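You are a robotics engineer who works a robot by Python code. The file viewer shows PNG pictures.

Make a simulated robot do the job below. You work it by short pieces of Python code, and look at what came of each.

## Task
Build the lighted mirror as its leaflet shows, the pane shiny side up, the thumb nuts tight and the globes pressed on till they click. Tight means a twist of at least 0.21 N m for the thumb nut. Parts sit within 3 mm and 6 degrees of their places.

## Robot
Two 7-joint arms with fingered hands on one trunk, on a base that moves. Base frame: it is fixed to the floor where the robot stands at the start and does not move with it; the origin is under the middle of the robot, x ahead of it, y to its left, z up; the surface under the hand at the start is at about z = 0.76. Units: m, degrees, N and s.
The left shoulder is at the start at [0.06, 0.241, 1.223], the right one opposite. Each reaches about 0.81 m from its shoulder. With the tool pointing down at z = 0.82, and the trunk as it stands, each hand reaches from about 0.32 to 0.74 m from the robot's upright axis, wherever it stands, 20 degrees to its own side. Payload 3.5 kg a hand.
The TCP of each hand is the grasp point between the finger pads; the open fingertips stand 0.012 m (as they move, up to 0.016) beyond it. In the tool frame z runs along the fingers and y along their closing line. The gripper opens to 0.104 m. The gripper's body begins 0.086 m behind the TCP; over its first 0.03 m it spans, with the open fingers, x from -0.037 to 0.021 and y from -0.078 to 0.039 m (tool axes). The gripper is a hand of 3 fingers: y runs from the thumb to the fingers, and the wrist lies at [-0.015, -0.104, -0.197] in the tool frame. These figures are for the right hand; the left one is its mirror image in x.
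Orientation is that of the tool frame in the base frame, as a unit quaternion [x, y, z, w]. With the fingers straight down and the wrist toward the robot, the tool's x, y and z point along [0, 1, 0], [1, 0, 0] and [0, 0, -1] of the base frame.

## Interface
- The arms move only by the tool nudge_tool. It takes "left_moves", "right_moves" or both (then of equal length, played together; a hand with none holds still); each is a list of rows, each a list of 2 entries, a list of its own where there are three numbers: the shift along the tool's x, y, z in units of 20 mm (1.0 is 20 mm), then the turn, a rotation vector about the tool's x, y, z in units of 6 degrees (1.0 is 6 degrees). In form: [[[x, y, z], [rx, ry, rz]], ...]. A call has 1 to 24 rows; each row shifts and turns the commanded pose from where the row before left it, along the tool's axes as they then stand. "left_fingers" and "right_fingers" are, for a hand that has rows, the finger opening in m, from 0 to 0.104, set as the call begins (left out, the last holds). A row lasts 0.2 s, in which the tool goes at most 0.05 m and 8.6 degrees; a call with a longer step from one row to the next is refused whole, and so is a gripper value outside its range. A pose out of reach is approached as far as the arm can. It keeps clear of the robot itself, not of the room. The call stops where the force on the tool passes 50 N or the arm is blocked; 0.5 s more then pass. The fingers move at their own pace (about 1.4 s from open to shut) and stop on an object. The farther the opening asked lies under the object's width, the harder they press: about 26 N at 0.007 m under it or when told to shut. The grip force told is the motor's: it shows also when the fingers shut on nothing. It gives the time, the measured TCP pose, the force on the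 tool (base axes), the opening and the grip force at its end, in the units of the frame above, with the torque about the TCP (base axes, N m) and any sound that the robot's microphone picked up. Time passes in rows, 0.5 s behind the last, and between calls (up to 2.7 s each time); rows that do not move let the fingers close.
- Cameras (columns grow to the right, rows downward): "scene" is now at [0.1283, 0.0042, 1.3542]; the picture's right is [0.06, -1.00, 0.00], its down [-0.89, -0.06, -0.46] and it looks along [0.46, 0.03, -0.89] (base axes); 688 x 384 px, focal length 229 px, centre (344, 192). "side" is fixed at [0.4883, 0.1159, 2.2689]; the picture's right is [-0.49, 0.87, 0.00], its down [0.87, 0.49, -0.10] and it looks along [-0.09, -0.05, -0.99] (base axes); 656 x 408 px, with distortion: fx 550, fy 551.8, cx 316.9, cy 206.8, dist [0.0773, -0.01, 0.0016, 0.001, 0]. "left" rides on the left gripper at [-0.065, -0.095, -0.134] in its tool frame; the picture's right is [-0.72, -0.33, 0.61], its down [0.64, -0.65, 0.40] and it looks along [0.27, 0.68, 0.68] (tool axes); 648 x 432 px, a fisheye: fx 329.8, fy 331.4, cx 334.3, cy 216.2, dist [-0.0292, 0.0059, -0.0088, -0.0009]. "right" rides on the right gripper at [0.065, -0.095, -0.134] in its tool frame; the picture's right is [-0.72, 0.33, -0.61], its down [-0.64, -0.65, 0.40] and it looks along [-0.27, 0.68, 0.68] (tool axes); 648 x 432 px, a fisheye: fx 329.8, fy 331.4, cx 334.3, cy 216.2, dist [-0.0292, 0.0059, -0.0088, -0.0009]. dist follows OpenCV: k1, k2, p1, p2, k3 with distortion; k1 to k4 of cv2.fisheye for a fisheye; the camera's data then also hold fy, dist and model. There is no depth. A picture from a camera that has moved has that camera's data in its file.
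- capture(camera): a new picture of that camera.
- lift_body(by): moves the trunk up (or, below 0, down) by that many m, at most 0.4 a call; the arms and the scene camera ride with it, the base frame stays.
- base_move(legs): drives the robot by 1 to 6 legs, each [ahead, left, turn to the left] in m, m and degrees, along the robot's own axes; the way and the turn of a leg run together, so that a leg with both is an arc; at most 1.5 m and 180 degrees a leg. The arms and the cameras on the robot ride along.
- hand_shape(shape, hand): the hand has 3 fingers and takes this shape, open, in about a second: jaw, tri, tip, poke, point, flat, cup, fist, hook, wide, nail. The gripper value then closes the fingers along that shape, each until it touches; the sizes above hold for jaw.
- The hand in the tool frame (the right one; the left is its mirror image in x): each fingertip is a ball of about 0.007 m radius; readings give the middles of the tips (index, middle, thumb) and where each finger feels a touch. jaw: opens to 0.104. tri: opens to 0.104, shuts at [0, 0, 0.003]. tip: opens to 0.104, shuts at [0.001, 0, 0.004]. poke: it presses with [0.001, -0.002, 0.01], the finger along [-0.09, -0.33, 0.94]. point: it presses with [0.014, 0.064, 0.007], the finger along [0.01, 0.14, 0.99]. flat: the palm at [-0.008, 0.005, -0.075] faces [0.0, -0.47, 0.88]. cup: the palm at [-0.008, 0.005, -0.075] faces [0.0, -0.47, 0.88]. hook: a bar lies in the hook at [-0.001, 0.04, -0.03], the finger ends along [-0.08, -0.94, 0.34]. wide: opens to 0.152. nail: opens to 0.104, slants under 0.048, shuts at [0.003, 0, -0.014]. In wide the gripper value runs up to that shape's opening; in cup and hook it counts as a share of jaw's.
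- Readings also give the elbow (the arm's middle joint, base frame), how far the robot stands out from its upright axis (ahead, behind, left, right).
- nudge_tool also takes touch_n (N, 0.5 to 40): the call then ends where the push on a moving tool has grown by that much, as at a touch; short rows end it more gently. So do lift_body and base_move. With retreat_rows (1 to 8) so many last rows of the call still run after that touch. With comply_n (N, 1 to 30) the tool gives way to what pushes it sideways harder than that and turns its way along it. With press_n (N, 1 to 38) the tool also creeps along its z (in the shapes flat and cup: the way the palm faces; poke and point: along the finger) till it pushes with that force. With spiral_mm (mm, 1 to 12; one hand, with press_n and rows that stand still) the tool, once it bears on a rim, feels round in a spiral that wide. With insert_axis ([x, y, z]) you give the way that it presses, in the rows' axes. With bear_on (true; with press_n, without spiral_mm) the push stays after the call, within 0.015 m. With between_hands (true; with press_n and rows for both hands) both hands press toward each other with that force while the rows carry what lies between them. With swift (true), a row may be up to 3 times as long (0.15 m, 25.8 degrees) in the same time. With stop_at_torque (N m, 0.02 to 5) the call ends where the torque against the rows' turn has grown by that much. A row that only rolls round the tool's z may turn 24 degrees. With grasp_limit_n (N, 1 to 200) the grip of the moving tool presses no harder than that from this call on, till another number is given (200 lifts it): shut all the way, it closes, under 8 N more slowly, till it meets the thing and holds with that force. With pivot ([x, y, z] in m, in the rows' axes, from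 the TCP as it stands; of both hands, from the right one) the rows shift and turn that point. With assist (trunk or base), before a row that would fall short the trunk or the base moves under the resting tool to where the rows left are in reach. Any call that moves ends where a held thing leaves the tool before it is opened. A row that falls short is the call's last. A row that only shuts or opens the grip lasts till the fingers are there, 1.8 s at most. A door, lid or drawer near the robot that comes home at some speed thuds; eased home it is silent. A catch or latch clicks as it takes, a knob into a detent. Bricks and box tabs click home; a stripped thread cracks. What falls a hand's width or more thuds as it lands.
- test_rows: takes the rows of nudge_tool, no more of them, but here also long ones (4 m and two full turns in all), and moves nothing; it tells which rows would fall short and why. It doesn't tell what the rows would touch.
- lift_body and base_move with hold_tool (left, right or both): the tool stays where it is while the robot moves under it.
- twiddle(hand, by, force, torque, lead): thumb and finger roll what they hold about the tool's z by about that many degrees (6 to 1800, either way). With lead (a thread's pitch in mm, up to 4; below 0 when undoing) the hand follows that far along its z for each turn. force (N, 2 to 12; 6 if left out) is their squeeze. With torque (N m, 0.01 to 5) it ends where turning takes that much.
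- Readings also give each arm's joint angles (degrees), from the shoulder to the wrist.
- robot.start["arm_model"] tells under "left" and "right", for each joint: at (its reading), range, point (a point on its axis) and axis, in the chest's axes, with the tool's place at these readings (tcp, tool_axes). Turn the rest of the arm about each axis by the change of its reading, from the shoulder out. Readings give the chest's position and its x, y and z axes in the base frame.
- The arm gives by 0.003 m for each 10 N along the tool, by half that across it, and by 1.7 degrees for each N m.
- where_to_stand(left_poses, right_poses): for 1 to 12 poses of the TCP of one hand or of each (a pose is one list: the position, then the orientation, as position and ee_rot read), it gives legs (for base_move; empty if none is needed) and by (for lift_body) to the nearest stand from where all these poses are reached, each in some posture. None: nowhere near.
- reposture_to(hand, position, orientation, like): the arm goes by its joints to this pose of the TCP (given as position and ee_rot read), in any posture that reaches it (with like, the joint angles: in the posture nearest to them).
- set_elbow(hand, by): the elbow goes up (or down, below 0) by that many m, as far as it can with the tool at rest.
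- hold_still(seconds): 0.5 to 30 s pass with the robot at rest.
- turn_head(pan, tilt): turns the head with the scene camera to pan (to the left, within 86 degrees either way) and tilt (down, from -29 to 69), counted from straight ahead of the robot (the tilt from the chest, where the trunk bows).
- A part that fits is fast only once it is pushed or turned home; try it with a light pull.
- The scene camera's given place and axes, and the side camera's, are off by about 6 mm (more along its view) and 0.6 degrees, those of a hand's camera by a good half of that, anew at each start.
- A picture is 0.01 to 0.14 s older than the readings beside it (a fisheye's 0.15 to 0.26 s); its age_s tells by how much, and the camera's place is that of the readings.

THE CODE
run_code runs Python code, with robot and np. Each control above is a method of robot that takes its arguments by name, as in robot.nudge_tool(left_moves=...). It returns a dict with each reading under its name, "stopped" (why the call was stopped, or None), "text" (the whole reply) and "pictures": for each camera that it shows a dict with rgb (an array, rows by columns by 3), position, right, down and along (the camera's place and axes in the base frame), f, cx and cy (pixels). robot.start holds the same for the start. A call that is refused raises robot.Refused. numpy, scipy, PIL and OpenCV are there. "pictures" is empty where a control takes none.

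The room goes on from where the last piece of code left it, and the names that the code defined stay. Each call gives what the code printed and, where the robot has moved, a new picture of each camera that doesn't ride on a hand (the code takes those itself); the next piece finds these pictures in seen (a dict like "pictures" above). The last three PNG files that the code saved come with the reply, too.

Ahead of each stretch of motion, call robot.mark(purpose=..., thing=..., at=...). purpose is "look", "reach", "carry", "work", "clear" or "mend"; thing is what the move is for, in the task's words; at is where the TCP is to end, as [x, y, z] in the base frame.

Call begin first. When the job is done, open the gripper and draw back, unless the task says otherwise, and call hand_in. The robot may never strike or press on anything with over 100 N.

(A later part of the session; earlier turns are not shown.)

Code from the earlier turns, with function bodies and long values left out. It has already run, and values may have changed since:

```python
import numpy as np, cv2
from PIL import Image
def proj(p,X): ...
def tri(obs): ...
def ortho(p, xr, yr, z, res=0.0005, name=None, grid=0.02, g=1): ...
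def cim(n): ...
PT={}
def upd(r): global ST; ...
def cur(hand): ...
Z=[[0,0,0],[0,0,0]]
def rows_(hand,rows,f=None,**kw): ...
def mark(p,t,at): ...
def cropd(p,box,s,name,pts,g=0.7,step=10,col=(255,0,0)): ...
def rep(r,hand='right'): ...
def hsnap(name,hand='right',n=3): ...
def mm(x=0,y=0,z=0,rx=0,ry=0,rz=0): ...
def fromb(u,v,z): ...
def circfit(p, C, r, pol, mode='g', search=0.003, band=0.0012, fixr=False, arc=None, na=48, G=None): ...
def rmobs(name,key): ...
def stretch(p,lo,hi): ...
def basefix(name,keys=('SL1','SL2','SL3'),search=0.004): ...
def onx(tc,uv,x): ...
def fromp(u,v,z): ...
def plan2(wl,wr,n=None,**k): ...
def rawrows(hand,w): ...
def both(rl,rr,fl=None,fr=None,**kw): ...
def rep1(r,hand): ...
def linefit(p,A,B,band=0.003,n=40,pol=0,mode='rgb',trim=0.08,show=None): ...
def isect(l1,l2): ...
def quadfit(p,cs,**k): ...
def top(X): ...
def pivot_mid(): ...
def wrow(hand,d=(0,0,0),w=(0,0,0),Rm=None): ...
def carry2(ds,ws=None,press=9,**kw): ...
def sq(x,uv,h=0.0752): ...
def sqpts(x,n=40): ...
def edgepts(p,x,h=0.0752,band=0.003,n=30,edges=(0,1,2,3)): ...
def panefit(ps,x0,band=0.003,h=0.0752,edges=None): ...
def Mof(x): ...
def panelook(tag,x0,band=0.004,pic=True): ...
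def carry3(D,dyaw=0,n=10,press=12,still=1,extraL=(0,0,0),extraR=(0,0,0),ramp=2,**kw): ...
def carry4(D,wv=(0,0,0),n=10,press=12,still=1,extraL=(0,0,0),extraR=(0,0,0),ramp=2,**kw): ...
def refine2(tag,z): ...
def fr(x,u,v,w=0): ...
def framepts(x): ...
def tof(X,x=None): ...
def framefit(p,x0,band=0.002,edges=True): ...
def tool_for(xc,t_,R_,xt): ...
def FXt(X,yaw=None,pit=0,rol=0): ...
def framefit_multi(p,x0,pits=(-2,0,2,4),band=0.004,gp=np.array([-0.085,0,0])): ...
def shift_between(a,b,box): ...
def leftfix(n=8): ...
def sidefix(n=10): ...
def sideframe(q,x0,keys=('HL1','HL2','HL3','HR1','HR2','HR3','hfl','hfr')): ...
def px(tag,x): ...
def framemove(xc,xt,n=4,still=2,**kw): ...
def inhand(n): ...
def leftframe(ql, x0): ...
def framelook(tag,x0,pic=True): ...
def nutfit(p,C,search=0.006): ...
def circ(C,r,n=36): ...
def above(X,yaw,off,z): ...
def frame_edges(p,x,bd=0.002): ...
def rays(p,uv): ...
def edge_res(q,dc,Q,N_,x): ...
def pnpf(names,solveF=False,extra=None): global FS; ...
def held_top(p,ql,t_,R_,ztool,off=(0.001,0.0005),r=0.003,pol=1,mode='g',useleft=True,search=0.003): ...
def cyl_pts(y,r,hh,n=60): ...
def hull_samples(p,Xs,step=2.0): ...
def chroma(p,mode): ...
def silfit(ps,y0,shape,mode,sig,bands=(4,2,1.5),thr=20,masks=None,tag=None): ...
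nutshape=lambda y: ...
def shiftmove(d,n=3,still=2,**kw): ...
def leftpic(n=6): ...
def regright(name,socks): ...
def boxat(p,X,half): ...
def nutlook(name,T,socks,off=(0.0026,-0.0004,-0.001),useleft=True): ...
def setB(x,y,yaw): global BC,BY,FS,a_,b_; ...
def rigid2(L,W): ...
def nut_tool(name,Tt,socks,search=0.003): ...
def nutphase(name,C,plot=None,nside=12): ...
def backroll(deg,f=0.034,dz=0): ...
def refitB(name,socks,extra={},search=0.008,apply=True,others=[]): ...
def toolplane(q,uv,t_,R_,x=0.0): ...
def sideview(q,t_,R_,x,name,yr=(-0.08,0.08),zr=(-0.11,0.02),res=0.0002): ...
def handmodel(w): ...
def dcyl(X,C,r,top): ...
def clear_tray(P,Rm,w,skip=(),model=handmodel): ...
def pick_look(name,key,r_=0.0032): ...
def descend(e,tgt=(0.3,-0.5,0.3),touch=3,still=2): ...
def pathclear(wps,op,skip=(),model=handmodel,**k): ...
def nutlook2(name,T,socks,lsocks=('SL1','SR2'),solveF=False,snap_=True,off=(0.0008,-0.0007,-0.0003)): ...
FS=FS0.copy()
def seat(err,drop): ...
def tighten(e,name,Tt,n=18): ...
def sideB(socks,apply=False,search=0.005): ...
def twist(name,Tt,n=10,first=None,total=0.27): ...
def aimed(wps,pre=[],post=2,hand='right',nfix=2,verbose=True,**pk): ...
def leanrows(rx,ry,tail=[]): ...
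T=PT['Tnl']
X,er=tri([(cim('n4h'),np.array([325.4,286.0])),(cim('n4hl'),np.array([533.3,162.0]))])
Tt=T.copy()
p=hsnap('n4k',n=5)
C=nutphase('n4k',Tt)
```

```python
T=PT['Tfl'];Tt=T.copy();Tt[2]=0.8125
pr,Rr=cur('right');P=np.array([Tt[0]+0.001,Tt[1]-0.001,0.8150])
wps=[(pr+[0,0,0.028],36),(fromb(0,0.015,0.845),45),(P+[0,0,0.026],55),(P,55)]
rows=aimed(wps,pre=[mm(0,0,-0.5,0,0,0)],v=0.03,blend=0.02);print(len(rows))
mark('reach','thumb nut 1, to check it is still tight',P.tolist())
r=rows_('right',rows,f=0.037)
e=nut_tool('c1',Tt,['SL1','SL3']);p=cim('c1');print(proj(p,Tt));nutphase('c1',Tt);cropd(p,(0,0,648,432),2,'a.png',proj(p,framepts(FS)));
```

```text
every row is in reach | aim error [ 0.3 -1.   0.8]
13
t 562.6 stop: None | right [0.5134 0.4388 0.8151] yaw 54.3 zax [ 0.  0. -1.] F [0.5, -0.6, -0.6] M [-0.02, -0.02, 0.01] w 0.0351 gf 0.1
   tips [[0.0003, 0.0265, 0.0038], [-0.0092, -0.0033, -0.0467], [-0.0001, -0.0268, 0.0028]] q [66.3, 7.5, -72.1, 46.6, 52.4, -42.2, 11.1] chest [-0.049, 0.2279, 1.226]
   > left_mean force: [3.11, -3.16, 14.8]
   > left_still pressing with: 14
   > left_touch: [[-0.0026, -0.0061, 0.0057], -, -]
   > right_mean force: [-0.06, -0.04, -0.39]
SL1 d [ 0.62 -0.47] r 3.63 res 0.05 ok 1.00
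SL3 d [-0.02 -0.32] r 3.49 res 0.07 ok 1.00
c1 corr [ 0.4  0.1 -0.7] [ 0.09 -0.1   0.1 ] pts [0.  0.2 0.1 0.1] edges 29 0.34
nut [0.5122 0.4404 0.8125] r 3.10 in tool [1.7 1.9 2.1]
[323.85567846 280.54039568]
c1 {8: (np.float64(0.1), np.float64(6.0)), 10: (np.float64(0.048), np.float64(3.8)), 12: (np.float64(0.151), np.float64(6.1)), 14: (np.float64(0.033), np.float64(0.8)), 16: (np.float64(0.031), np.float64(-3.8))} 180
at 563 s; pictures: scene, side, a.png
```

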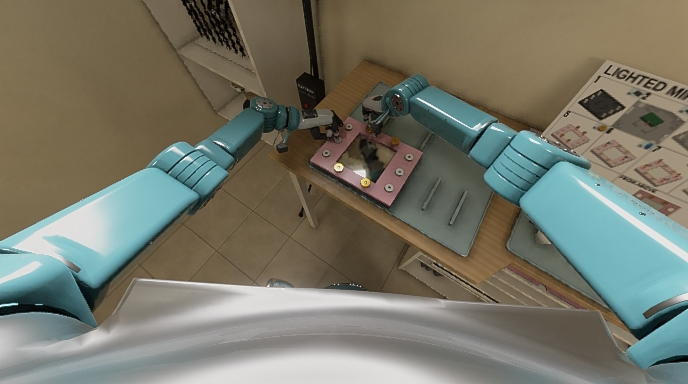

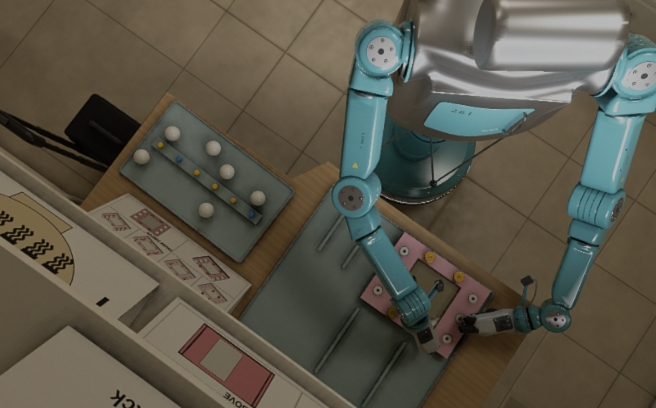

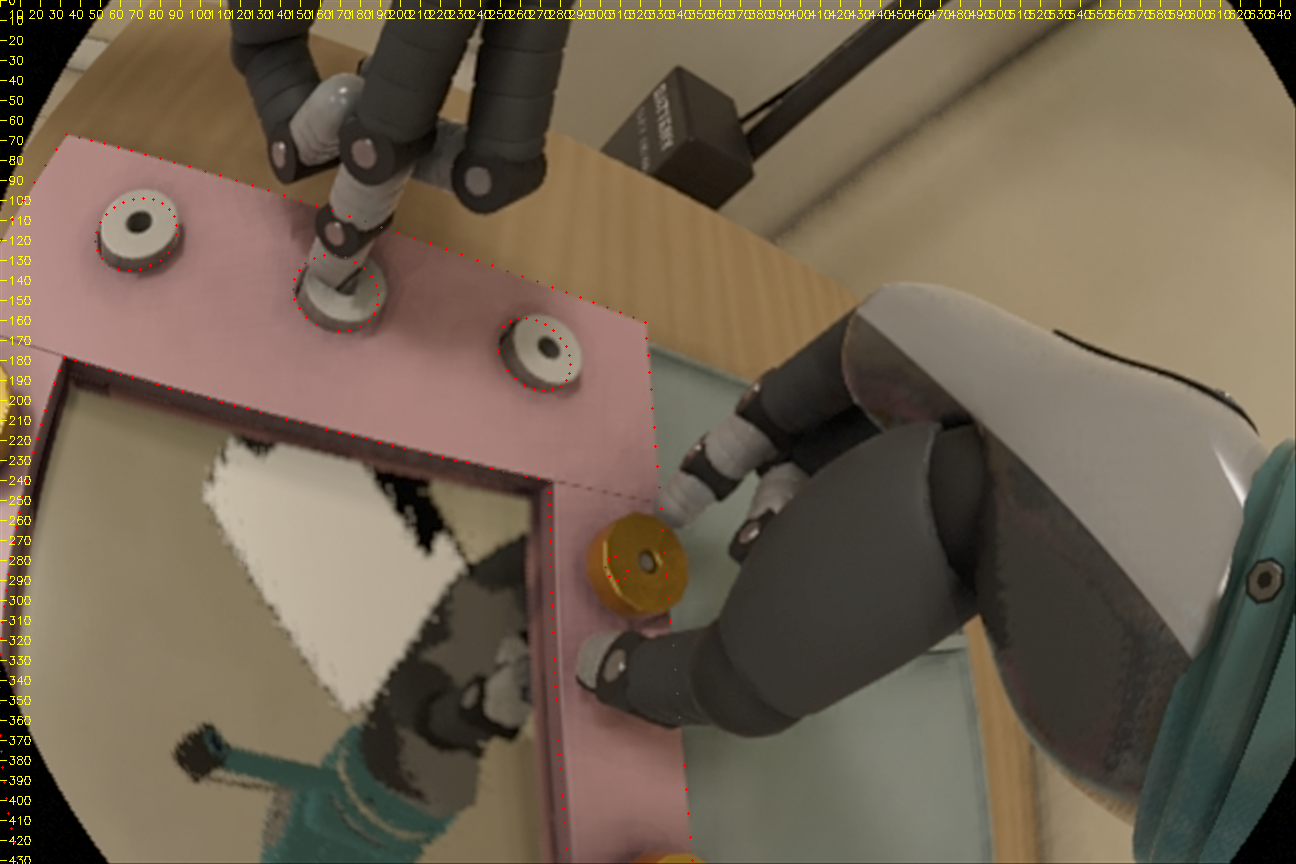

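```python
d=(e-np.array([0.0001,-0.0002,0.0002]))*1e3;print(d)
r=rows_('right',[mm(*(d*.55),0,0,0),mm(*(d*.4),0,0,0),Z,Z])
e=nut_tool('c2',Tt,['SL1','SL3']);print(proj(cim('c2'),Tt))
if abs(e[0])<0.0011:
    mark('work','thumb nut 1, to check it is still tight',cur('right')[0].tolist())
    r=twist('c3',Tt,n=16,first=mm(e[0]*1e3,e[1]*1e3,e[2]*1e3-0.2,0,0,0),total=0.28)
```

```text
[1.60806956 2.08175314 1.93193313]
t 563.7 stop: None | right [0.5124 0.4412 0.8112] yaw 54.3 zax [ 0.  0. -1.] F [-0.5, -0.3, -0.5] M [-0.01, 0.02, 0.02] w 0.0351 gf 0.1
   tips [[0.0003, 0.0265, 0.0038], [-0.0092, -0.0033, -0.0467], [-0.0001, -0.0268, 0.0028]] q [66.3, 6.6, -72.1, 45.3, 52.5, -41.7, 10.7] chest [-0.0489, 0.2278, 1.226]
   > left_mean force: [3.13, -3.02, 14.59]
   > left_still pressing with: 14
   > left_touch: [[-0.0032, -0.0058, 0.0066], -, -]
   > right_mean force: [0.59, 0.19, 0.3]
SL1 d [ 1.72 -0.55] r 3.68 res 0.02 ok 1.00
SL3 d [ 1.62 -0.39] r 3.59 res 0.11 ok 1.00
c2 corr [-0.7 -0.2 -0.7] [ 0.11 -0.2   0.12] pts [ 0.   0.2 -0.   0. ] edges 29 0.26
nut [0.5122 0.4403 0.8125] r 3.05 in tool [-0.9 -0.  -0.2]
[328.92223524 284.85555791]
t 565.7 stop: None | right [0.5143 0.442  0.8126] yaw 54.4 zax [ 0.003  0.001 -1.   ] F [2.6, 1.2, 0.8] M [0.05, -0.03, -0.02] w 0.0162 gf 25.9
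   tips [[0.0, 0.0172, 0.0044], [-0.0091, -0.0031, -0.0564], [0.0009, -0.0178, 0.0023]] q [66.3, 6.4, -72.0, 45.0, 52.6, -41.6, 10.6] chest [-0.0488, 0.2279, 1.226]
   > left_mean force: [2.76, -2.99, 14.39]
   > left_still pressing with: 14
   > left_touch: [[-0.0031, -0.006, 0.0056], -, -]
   > right_mean force: [2.03, 1.0, -0.04]
   > right_touch: [[0.0008, 0.0131, 0.0037], -, [0.0007, -0.0135, 0.0036]]
F tool [-1.4  2.5 -0.8] M0 -0.02
c30 {8: (np.float64(0.1), np.float64(9.9)), 10: (np.float64(0.145), np.float64(-17.7)), 12: (np.float64(0.118), np.float64(13.5)), 14: (np.float64(0.025), np.float64(-2.4)), 16: (np.float64(0.111), np.float64(10.6))} 127
[325.92503987 286.09461081]
t 570.7 stop: stopped in row 14 (right hand): the torque grew by the amount asked; the commanded pose is now the measured one | right [0.5147 0.4422 0.8131] yaw 26.7 zax [ 0.005  0.009 -1.   ] F [0.6, 0.8, 0.9] M [0.0, 0.03, 0.28] w 0.0148 gf 25.7
   tips [[0.0, 0.0164, 0.0035], [-0.0094, -0.0027, -0.058], [0.0001, -0.0186, 0.0022]] q [65.4, 2.9, -73.6, 48.0, 27.8, -53.3, 53.9] chest [-0.0491, 0.2278, 1.2261]
   > left_still pressing with: 14
   > left_touch: [[-0.0033, -0.0052, 0.0055], -, -]
   > right_touch: [[-0.0003, 0.0114, 0.0038], -, [-0.0002, -0.0144, 0.003]]
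   > stopped in row 14 (right hand): the torque grew by the amount asked; the commanded pose is now the measured one
F tool [ 0.5  0.9 -0.9]
c3 {8: (np.float64(0.042), np.float64(-13.3)), 10: (np.float64(0.083), np.float64(15.7)), 12: (np.float64(0.145), np.float64(-3.6)), 14: (np.float64(0.072), np.float64(5.0)), 16: (np.float64(0.051), np.float64(-0.1))} 121
[325.35212732 288.4586274 ]
at 571 s; pictures: scene, side, a.png
```

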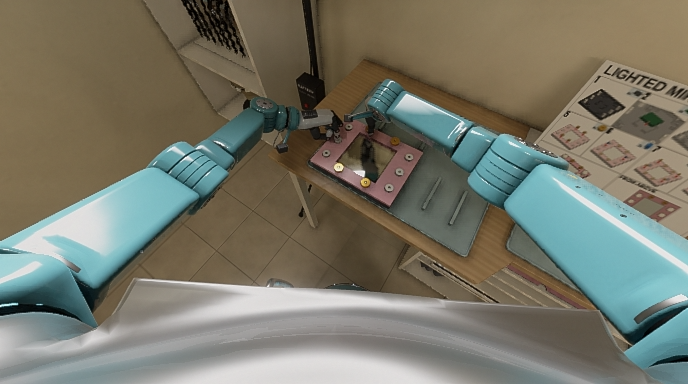

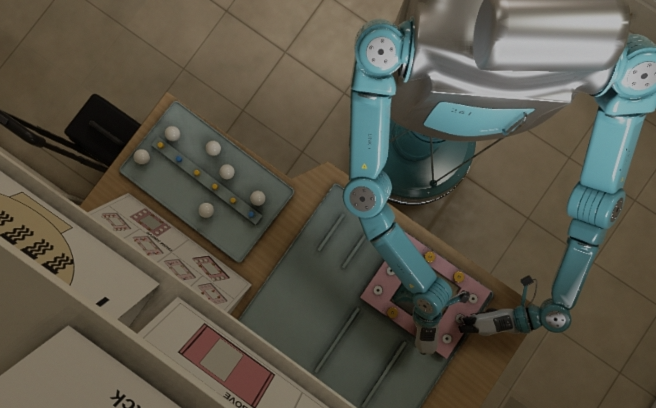

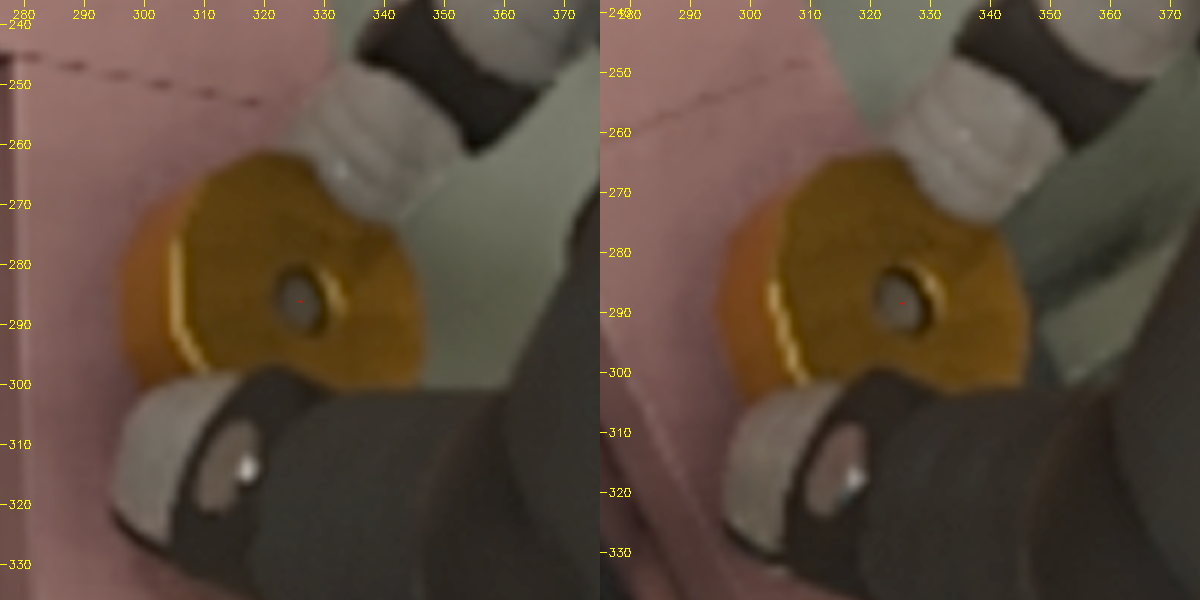

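```python
def orthonut(nm,C):
    p=cim(nm);o=circfit(p,C,0.0032,1,mode='y',search=0.003,band=0.001);C=o[0]
    im=ortho(p,(C[0]-0.02,C[0]+0.02),(C[1]-0.02,C[1]+0.02),C[2],0.0001,None,1,0.6)[:400,:400].copy()
    for a in range(0,360,10):
        c,s=np.cos(np.radians(a)),np.sin(np.radians(a));L=12 if a%30==0 else 5
        cv2.line(im,(int(200-150*s),int(200-150*c)),(int(200-(150+L)*s),int(200-(150+L)*c)),(255,0,0),1)
    cv2.putText(im,nm,(5,15),0,0.5,(255,255,0));return im
Told=np.array([0.5128,0.4474,0.812])
ims=[orthonut(n,C) for n,C in [('m12',Told),('m13',Told),('c1',Tt),('c2',Tt),('c30',Tt),('c3',Tt)]]
Image.fromarray(np.concatenate([np.concatenate(ims[:3],1),np.concatenate(ims[3:],1)],0)).save('a.png')
```

```text
at 571 s; pictures: a.png
```

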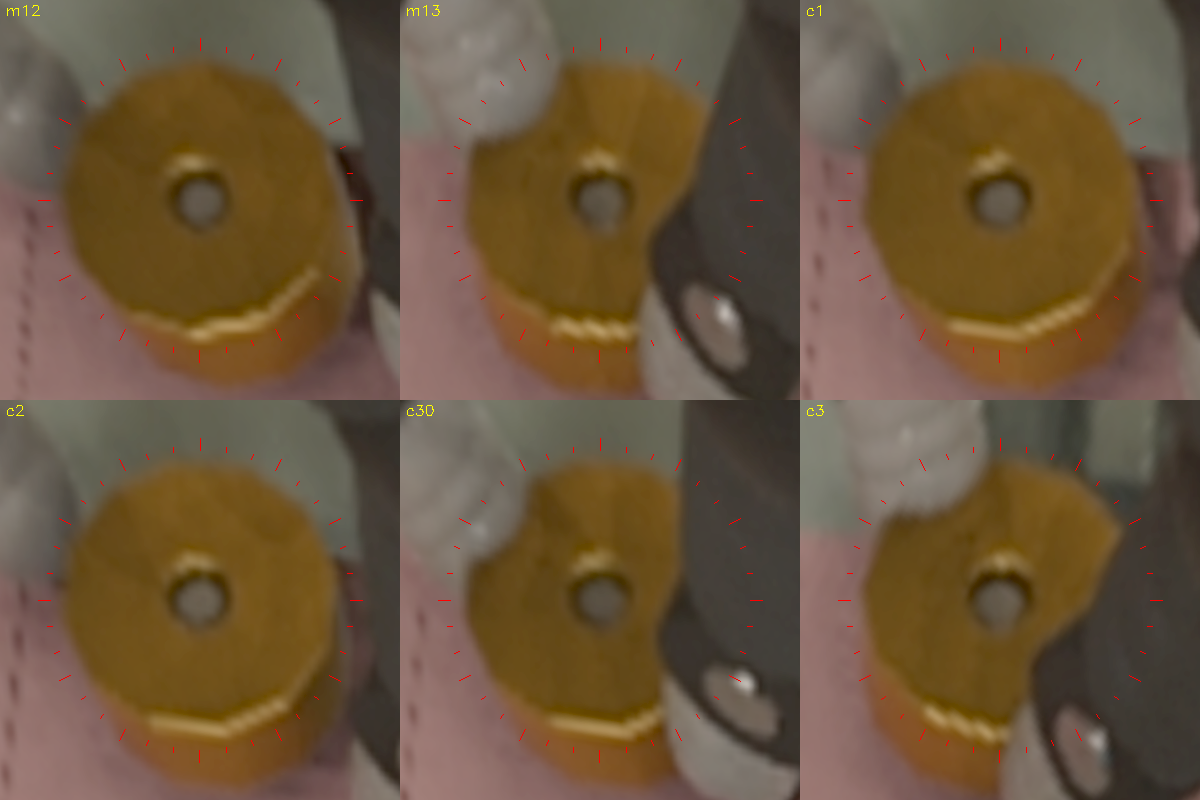

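```python
T=PT['Tnr'];Tt=T.copy();Tt[2]=0.8125
pr,Rr=cur('right');P=np.array([Tt[0]+0.0005,Tt[1]-0.0003,0.8145])
wps=[(pr+[0,0,0.028],29),(P+[0.006,0.003,0.028],58),(P,60)]
rows=aimed(wps,pre=[mm(0,0,-0.5,0,0,0)],v=0.032,blend=0.02);print(len(rows))
mark('reach','thumb nut 2, to check it is still tight',P.tolist())
r=rows_('right',rows,f=0.037)
e=nut_tool('c4',Tt,['SR1','SR2','SR3','SL1']);p=cim('c4');print(proj(p,Tt));nutphase('c4',Tt);cropd(p,(0,0,648,432),2,'a.png',proj(p,framepts(FS)));
```

```text
every row is in reach | aim error [-1.   1.2  0.4]
13
t 574.4 stop: None | right [0.3303 0.3648 0.8148] yaw 59.4 zax [ 0.003 -0.003 -1.   ] F [-0.9, 0.0, 0.6] M [-0.04, -0.05, 0.02] w 0.0383 gf 0.0
   tips [[0.0002, 0.0261, 0.0046], [-0.0096, -0.0039, -0.0471], [-0.0006, -0.0258, 0.0027]] q [54.9, 29.6, -81.7, 105.8, 25.8, -59.9, 47.2] chest [-0.0491, 0.2277, 1.2266]
   > left_mean force: [2.61, -3.55, 14.31]
   > left_still pressing with: 14
   > left_touch: [[-0.003, -0.0062, 0.0055], -, -]
   > right_mean force: [-0.58, -0.08, -0.1]
SR1 d [1.23 0.58] r 3.62 res 0.05 ok 1.00
SR2 d [0.9  0.63] r 3.49 res 0.07 ok 1.00
SR3 d [0.66 0.68] r 3.47 res 0.07 ok 1.00
SL1 d [0.82 0.02] r 3.00 res 0.11 ok 1.00
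c4 corr [-0.9  0.4 -1.1] [0.07 0.07 0.04] pts [-0.3  0.1  0.   0.1  0.1  0.1 -0.2  0. ] edges 44 0.35
nut [0.3302 0.367  0.8125] r 3.27 in tool [0.2 1.5 2.8]
[324.06576362 283.14127536]
c4 {8: (np.float64(0.103), np.float64(-8.2)), 10: (np.float64(0.086), np.float64(-2.4)), 12: (np.float64(0.2), np.float64(-4.0)), 14: (np.float64(0.095), np.float64(-9.9)), 16: (np.float64(0.083), np.float64(9.4))} 137
at 574 s; pictures: scene, side, a.png
```

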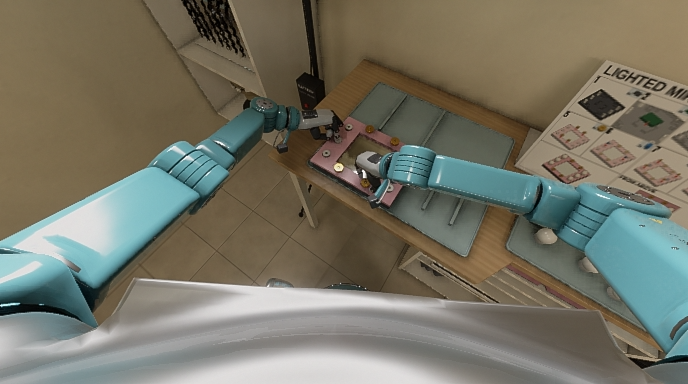

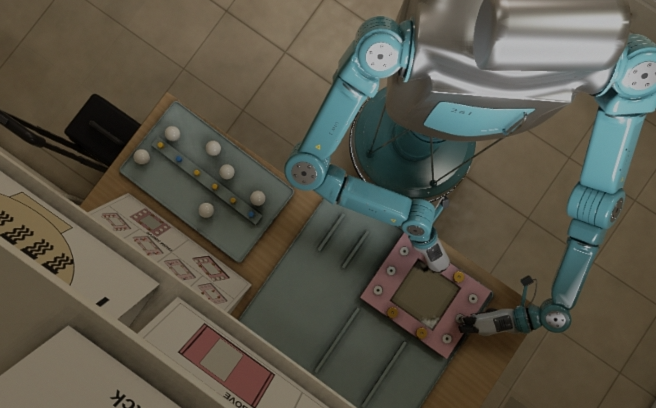

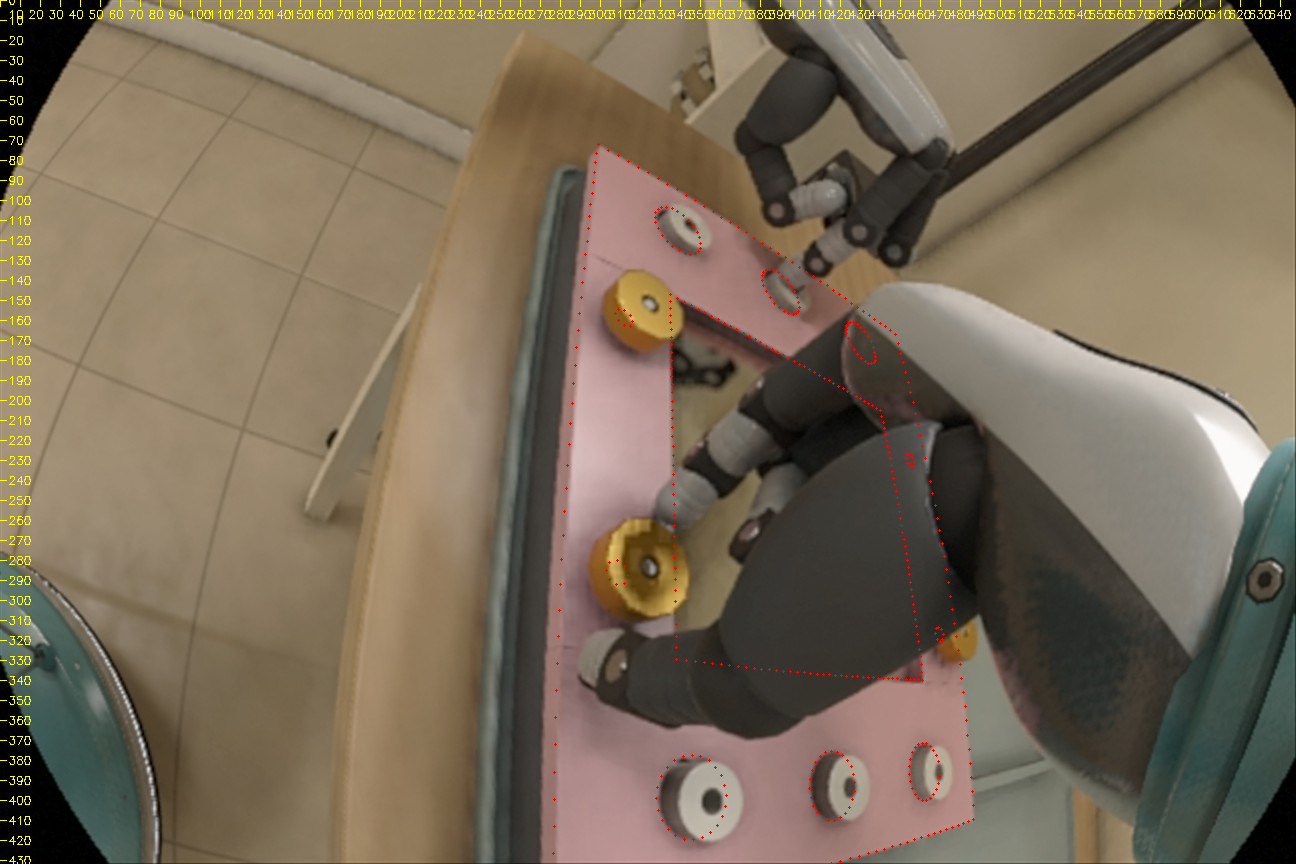

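```python
d=(e-np.array([0.0001,-0.0002,0.0004]))*1e3;print(d)
r=rows_('right',[mm(*(d*.55),0,0,0),mm(*(d*.4),0,0,0),Z,Z])
e=nut_tool('c5',Tt,['SR1','SR2','SR3','SL1']);print(proj(cim('c5'),Tt))
if abs(e[0])<0.0011:
    mark('work','thumb nut 2, to check it is still tight',cur('right')[0].tolist())
    r=twist('c6',Tt,n=16,first=mm(e[0]*1e3,e[1]*1e3,e[2]*1e3-0.2,0,0,0),total=0.28)
    Image.fromarray(np.concatenate([orthonut(n,Tt) for n in ('c5','c60','c6')],1)).save('b.png')
```

```text
[0.07569501 1.70052074 2.43967029]
t 575.2 stop: None | right [0.3314 0.3674 0.8133] yaw 59.4 zax [ 0.003 -0.003 -1.   ] F [0.6, -0.2, -0.5] M [-0.03, 0.02, 0.02] w 0.0383 gf 0.1
   tips [[0.0002, 0.0261, 0.0046], [-0.0096, -0.0039, -0.0471], [-0.0006, -0.0258, 0.0027]] q [54.8, 29.3, -81.7, 105.0, 25.7, -59.5, 47.0] chest [-0.0491, 0.2277, 1.2266]
   > left_mean force: [2.61, -3.93, 14.91]
   > left_still pressing with: 14
   > left_touch: [[-0.0025, -0.0058, 0.0063], -, -]
   > right_mean force: [-0.14, 0.54, -0.06]
SR1 d [ 1.89 -1.31] r 3.61 res 0.05 ok 1.00
SR2 d [ 1.71 -1.35] r 3.54 res 0.07 ok 1.00
SR3 d [ 1.6  -1.32] r 3.45 res 0.11 ok 1.00
SL1 d [ 1.94 -0.97] r 3.24 res 0.23 ok 1.00
c5 corr [-1.5 -0.9 -0.1] [ 0.11  0.02 -0.03] pts [-0.3  0.   0.1  0.   0.2  0.1 -0.2  0. ] edges 39 0.26
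nut [0.3302 0.3666 0.8125] r 3.14 in tool [ 0.3 -0.6  0.5]
[325.16428735 284.39895019]
t 577.1 stop: None | right [0.3306 0.367  0.8129] yaw 59.3 zax [ 0.004 -0.001 -1.   ] F [3.3, 0.3, -0.2] M [0.0, -0.04, -0.1] w 0.0216 gf 26.1
   tips [[0.0009, 0.0189, 0.0039], [-0.0079, -0.0037, -0.0546], [0.0016, -0.0162, 0.0025]] q [54.4, 29.3, -81.7, 105.3, 25.1, -59.7, 47.4] chest [-0.0489, 0.2277, 1.2266]
   > left_mean force: [2.43, -3.24, 14.6]
   > left_still pressing with: 14
   > left_touch: [[-0.003, -0.006, 0.0067], -, -]
   > right_mean force: [1.89, -0.25, -0.17]
   > right_touch: [[0.0019, 0.0157, 0.0044], -, [0.0009, -0.0108, 0.0014]]
F tool [-2.7  1.9  0.2] M0 -0.1
c60 {8: (np.float64(0.105), np.float64(-18.1)), 10: (np.float64(0.076), np.float64(5.2)), 12: (np.float64(0.22), np.float64(1.2)), 14: (np.float64(0.099), np.float64(10.7)), 16: (np.float64(0.117), np.float64(8.5))} 104
[327.56758133 282.56001464]
t 582.2 stop: stopped in row 16 (right hand): the torque grew by the amount asked; the commanded pose is now the measured one | right [0.3314 0.3673 0.8131] yaw 27.6 zax [ 0.002  0.003 -1.   ] F [-0.4, -3.5, 0.8] M [0.04, -0.01, 0.43] w 0.0202 gf 25.6
   tips [[0.004, 0.0187, 0.0029], [-0.008, -0.0031, -0.0592], [-0.0025, -0.0172, 0.0014]] q [47.4, 20.6, -76.6, 105.0, 8.9, -83.9, 74.2] chest [-0.0488, 0.2276, 1.2258]
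   > left_still pressing with: 14
   > left_touch: [[-0.0032, -0.0062, 0.0066], -, -]
   > right_touch: [[0.002, 0.0136, 0.0034], -, [0.0002, -0.012, 0.0017]]
   > stopped in row 16 (right hand): the torque grew by the amount asked; the commanded pose is now the measured one
F tool [-2.9 -2.  -0.8]
c6 {8: (np.float64(0.069), np.float64(-13.9)), 10: (np.float64(0.191), np.float64(9.9)), 12: (np.float64(0.226), np.float64(-2.7)), 14: (np.float64(0.109), np.float64(11.2)), 16: (np.float64(0.065), np.float64(7.9))} 122
[323.9431372  283.58131501]
at 582 s; pictures: scene, side, a.png, b.png
```

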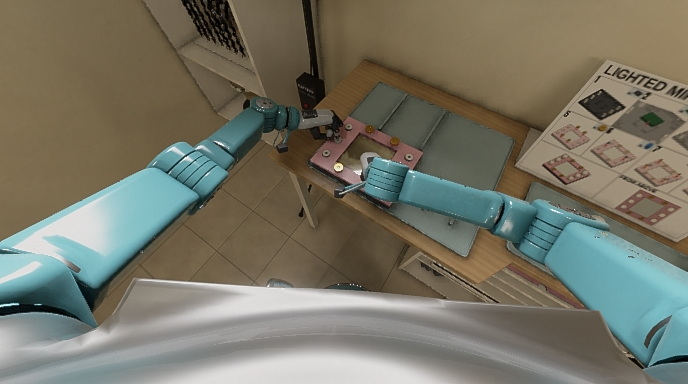

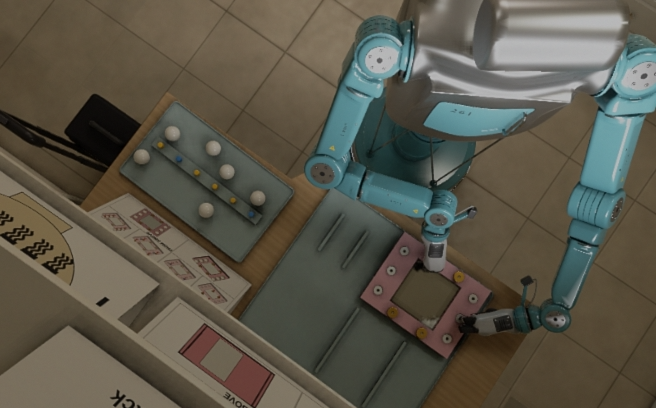

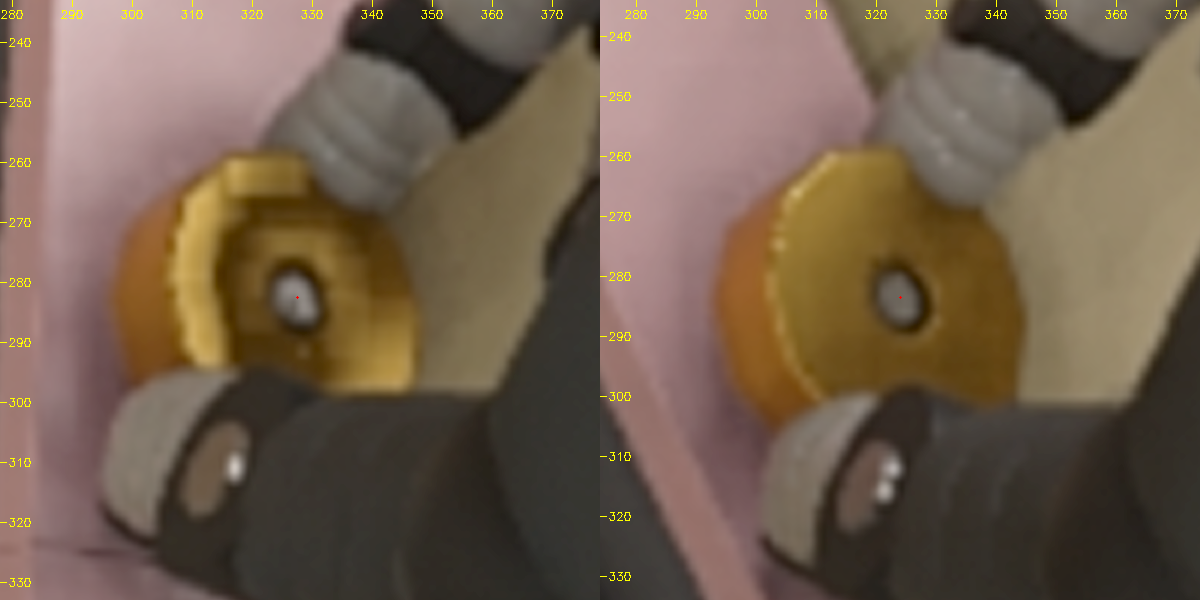

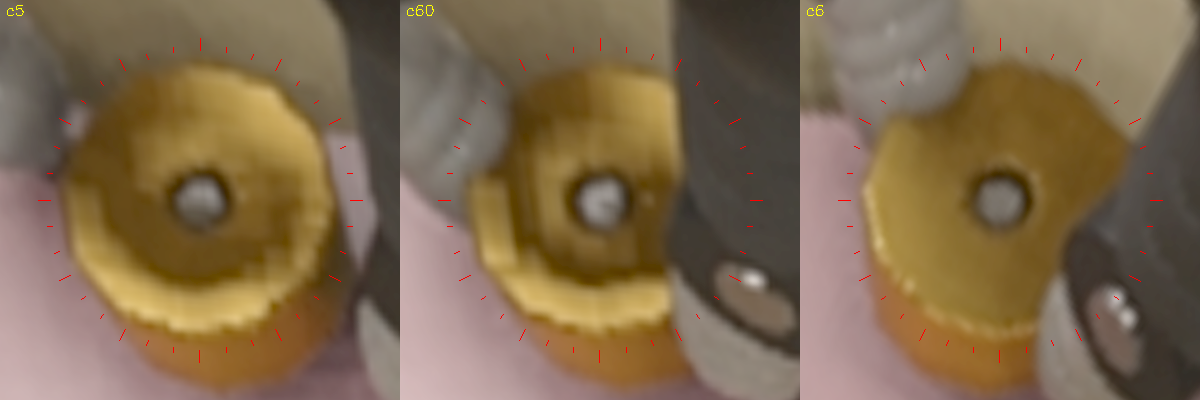

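```python
T=PT['Tfl'];Tt=T.copy();Tt[2]=0.8125
pr,Rr=cur('right');P=np.array([Tt[0]+0.0015,Tt[1]+0.0005,0.8140])
wps=[(pr+[0,0,0.028],29),(P+[-0.006,-0.003,0.028],53),(P,55)]
rows=aimed(wps,pre=[mm(0,0,-0.5,0,0,0)],v=0.032,blend=0.02);print(len(rows))
mark('reach','thumb nut 1, for more margin',P.tolist())
r=rows_('right',rows,f=0.037)
e=nut_tool('c7',Tt,['SL1','SL3']);p=cim('c7');print(proj(p,Tt));nutphase('c7',Tt)
d=(e-np.array([0.0001,-0.0002,0.0003]))*1e3;print(d)
if np.abs(d).max()>1.0:
    r=rows_('right',[mm(*(d*.5),0,0,0),mm(*(d*.4),0,0,0),Z,Z])
    e=nut_tool('c8',Tt,['SL1','SL3']);print(proj(cim('c8'),Tt))
```

```text
every row is in reach | aim error [ 1.2 -2.7 -1.6]
13
t 586.1 stop: None | right [0.5153 0.4412 0.8151] yaw 54.3 zax [-0.006 -0.006 -1.   ] F [0.5, -0.5, 0.8] M [-0.04, -0.02, 0.0] w 0.037 gf 0.1
   tips [[-0.0003, 0.0241, 0.0036], [-0.0078, -0.0037, -0.0467], [-0.0003, -0.0266, 0.0033]] q [66.1, 5.8, -69.5, 44.1, 52.1, -43.1, 8.7] chest [-0.0505, 0.2278, 1.2264]
   > left_mean force: [3.52, -3.27, 14.07]
   > left_still pressing with: 14
   > left_touch: [[-0.0026, -0.0058, 0.006], -, -]
   > right_mean force: [-0.03, -0.16, -0.09]
SL1 d [ 2.46 -2.1 ] r 3.61 res 0.03 ok 1.00
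SL3 d [ 1.4  -0.89] r 3.54 res 0.06 ok 1.00
c7 corr [-0.4 -0.6 -1.5] [ 0.05 -0.25  0.42] pts [0.  0.  0.1 0.2] edges 28 0.36
nut [0.5123 0.4406 0.8125] r 3.07 in tool [ 0.8 -1.6  3.1]
[321.79467124 287.56196411]
c7 {8: (np.float64(0.154), np.float64(-0.1)), 10: (np.float64(0.164), np.float64(-6.5)), 12: (np.float64(0.218), np.float64(-3.1)), 14: (np.float64(0.102), np.float64(-4.1)), 16: (np.float64(0.093), np.float64(8.1))} 180
[ 0.67416776 -1.38178263  2.75488869]
t 587.0 stop: None | right [0.5135 0.4408 0.8132] yaw 54.3 zax [-0.008 -0.004 -1.   ] F [0.6, -0.4, 0.0] M [-0.02, 0.01, 0.02] w 0.037 gf 0.1
   tips [[-0.0003, 0.0241, 0.0036], [-0.0078, -0.0037, -0.0467], [-0.0003, -0.0266, 0.0033]] q [65.8, 6.0, -69.6, 44.8, 51.7, -43.1, 9.2] chest [-0.0505, 0.2278, 1.2264]
   > left_mean force: [3.02, -3.24, 13.98]
   > left_still pressing with: 14
   > left_touch: [[-0.0023, -0.0058, 0.0061], -, -]
   > right_mean force: [0.3, -0.48, 0.01]
SL1 d [1.79 0.15] r 3.67 res 0.03 ok 1.00
SL3 d [1.72 0.39] r 3.57 res 0.06 ok 1.00
c8 corr [-0.6  0.4 -1. ] [ 0.08 -0.22  0.12] pts [0.  0.2 0.  0.1] edges 31 0.35
nut [0.5122 0.4403 0.8125] r 3.11 in tool [ 0.1 -0.   1.2]
[325.94265321 284.53575944]
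at 587 s; pictures: scene, side
```

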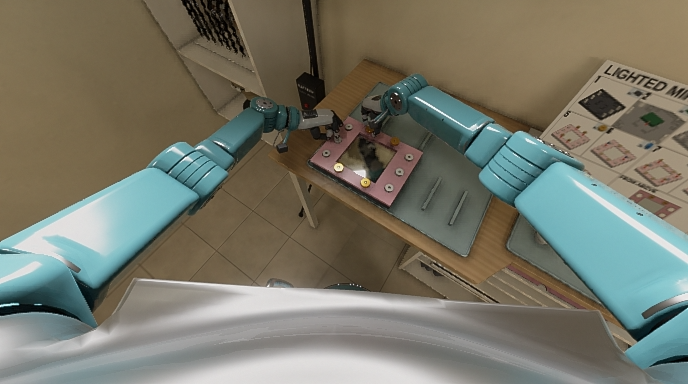

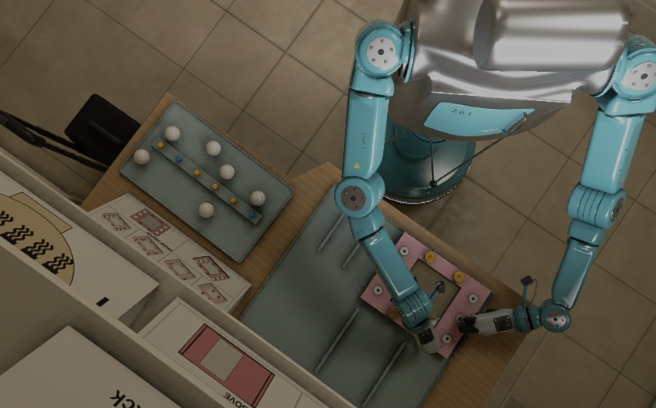

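```python
mark('work','thumb nut 1, for more margin',cur('right')[0].tolist())
r=twist('c9',Tt,n=14,first=mm(0,0,0.8,0,0,0),total=0.25)
Image.fromarray(np.concatenate([orthonut(n,Tt) for n in ('c8','c90','c9')],1)).save('b.png')
```

```text
t 589.4 stop: None | right [0.5011 0.4485 0.8098] yaw 55.0 zax [-0.018  0.002 -1.   ] F [-16.3, 12.0, 0.0] M [-0.01, 0.14, 0.07] w 0.0138 gf 25.7
   tips [[0.0018, 0.0056, 0.0], [-0.0074, -0.0032, -0.0583], [0.0063, 0.0018, -0.0028]] q [65.2, 5.5, -69.8, 45.1, 51.6, -42.9, 9.8] chest [-0.05, 0.231, 1.2262]
   > left_mean force: [4.54, -3.25, 12.87]
   > left_still pressing with: 14
   > left_touch: [[-0.0017, -0.0039, 0.0058], -, -]
   > right_mean force: [-12.39, 2.91, -0.12]
   > right_touch: [[-0.0002, 0.0037, 0.0021], -, -]
F tool [20.2  0.5  0.3] M0 0.07
c90 {8: (np.float64(0.254), np.float64(-19.1)), 10: (np.float64(0.227), np.float64(7.8)), 12: (np.float64(0.172), np.float64(-10.5)), 14: (np.float64(0.179), np.float64(6.7)), 16: (np.float64(0.109), np.float64(-0.5))} 64
[346.26795421 291.3793662 ]
c9 {8: (np.float64(0.253), np.float64(-17.1)), 10: (np.float64(0.361), np.float64(7.9)), 12: (np.float64(0.19), np.float64(-3.0)), 14: (np.float64(0.131), np.float64(6.0)), 16: (np.float64(0.155), np.float64(2.9))} 70
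[346.27529991 291.30747356]
at 589 s; pictures: scene, side, a.png, b.png
```

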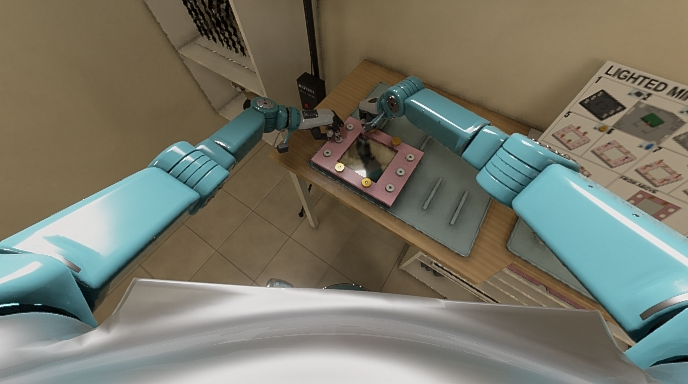

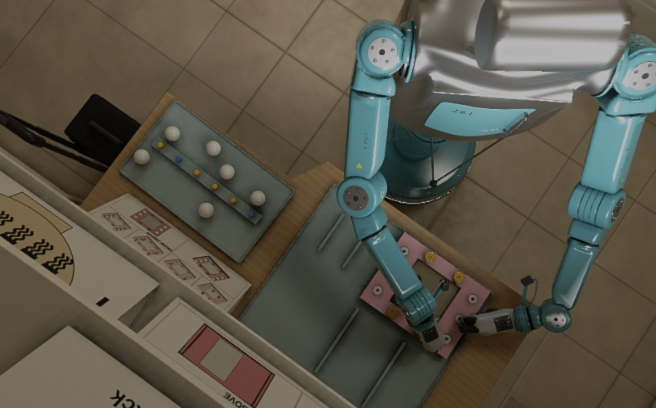

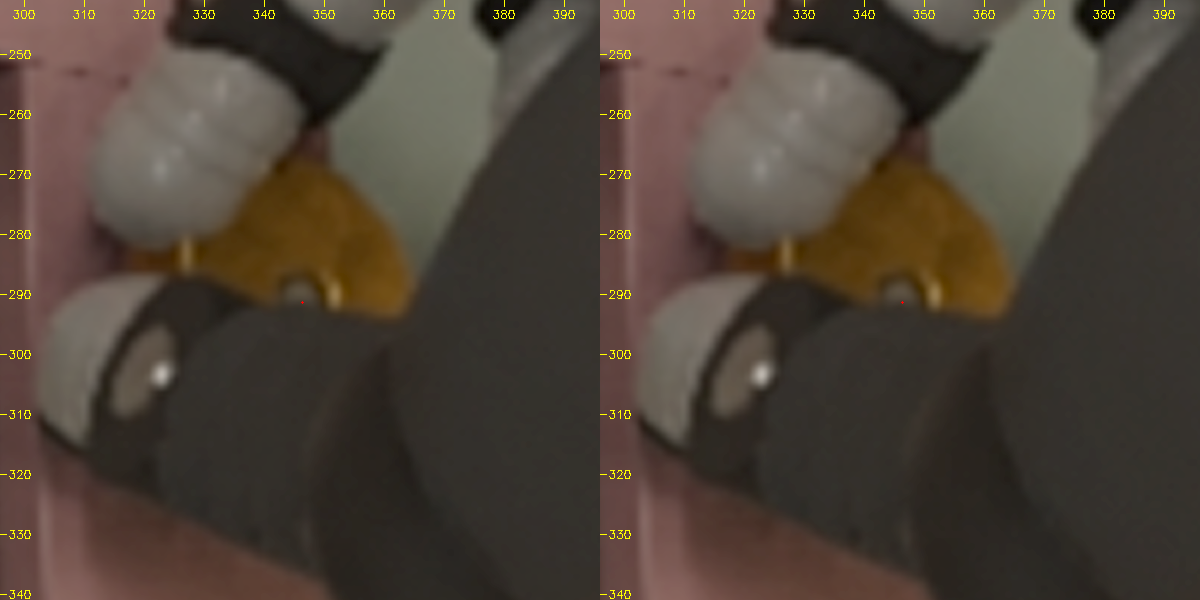

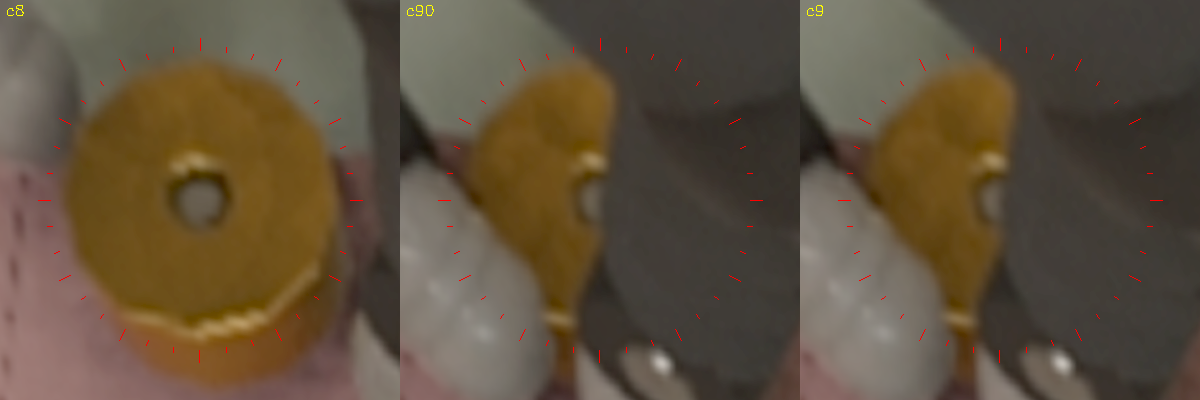

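```python
mark('mend','thumb nut 1',[0.5135,0.4408,0.8132])
r=rows_('right',[mm(0,0,-1.0,0,0,0),Z,Z,mm(0,0,0,0,0,5),mm(0,0,0,0,0,5),Z,Z],f=0.037)
sp=sideB(['SL1','SR1','SR2','SR3'],False,0.006)
e=nut_tool('c10',Tt,['SL1','SL3'],search=0.005);p=cim('c10');print(proj(p,Tt));nutphase('c10',Tt);cropd(p,(0,0,648,432),2,'a.png',proj(p,framepts(FS)));
```

```text
t 591.2 stop: None | right [0.5136 0.4407 0.8116] yaw 44.3 zax [ 0.    -0.004 -1.   ] F [0.3, -0.8, 0.2] M [0.04, 0.01, -0.05] w 0.0372 gf 0.1
   tips [[0.0014, 0.0259, 0.0032], [-0.0088, -0.0039, -0.0466], [0.0, -0.0279, 0.002]] q [64.7, 5.9, -70.2, 48.3, 39.6, -46.4, 27.7] chest [-0.0494, 0.2282, 1.2259]
   > left_mean force: [3.88, -3.06, 13.89]
   > left_still pressing with: 14
   > left_touch: [[-0.0031, -0.0053, 0.0055], -, -]
   > right_mean force: [0.25, -0.43, 0.76]
SL1 [0.9 0.5] r 13.3; SR1 [ 20.5 -15. ] r 29.7; SR2 [-11.1   8.8] r 17.6; SR3 [-0.2  0.5] r 12.7; 
B [0.4224 0.403 ] -3.84 now [0.4212 0.4038] -5.3 [[2.5, 2.6], [16.7, -12.4], [-15.0, 9.8], [-4.2, -0.0]]
SL1 d [ 2.62 -0.99] r 3.69 res 0.06 ok 1.00
SL3 d [ 2.08 -1.26] r 3.62 res 0.06 ok 1.00
c10 corr [-1.  -0.4 -1.3] [ 0.22 -0.27  0.03] pts [-0.1  0.2  0.1  0. ] edges 28 0.55
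nut [0.5121 0.4404 0.8125] r 3.14 in tool [-0.7  0.3 -0.3]
[328.9976853  284.33248042]
c10 {8: (np.float64(0.01), np.float64(7.4)), 10: (np.float64(0.087), np.float64(3.1)), 12: (np.float64(0.178), np.float64(-3.2)), 14: (np.float64(0.038), np.float64(-5.0)), 16: (np.float64(0.089), np.float64(0.4))} 168
at 591 s; pictures: scene, side, a.png
```

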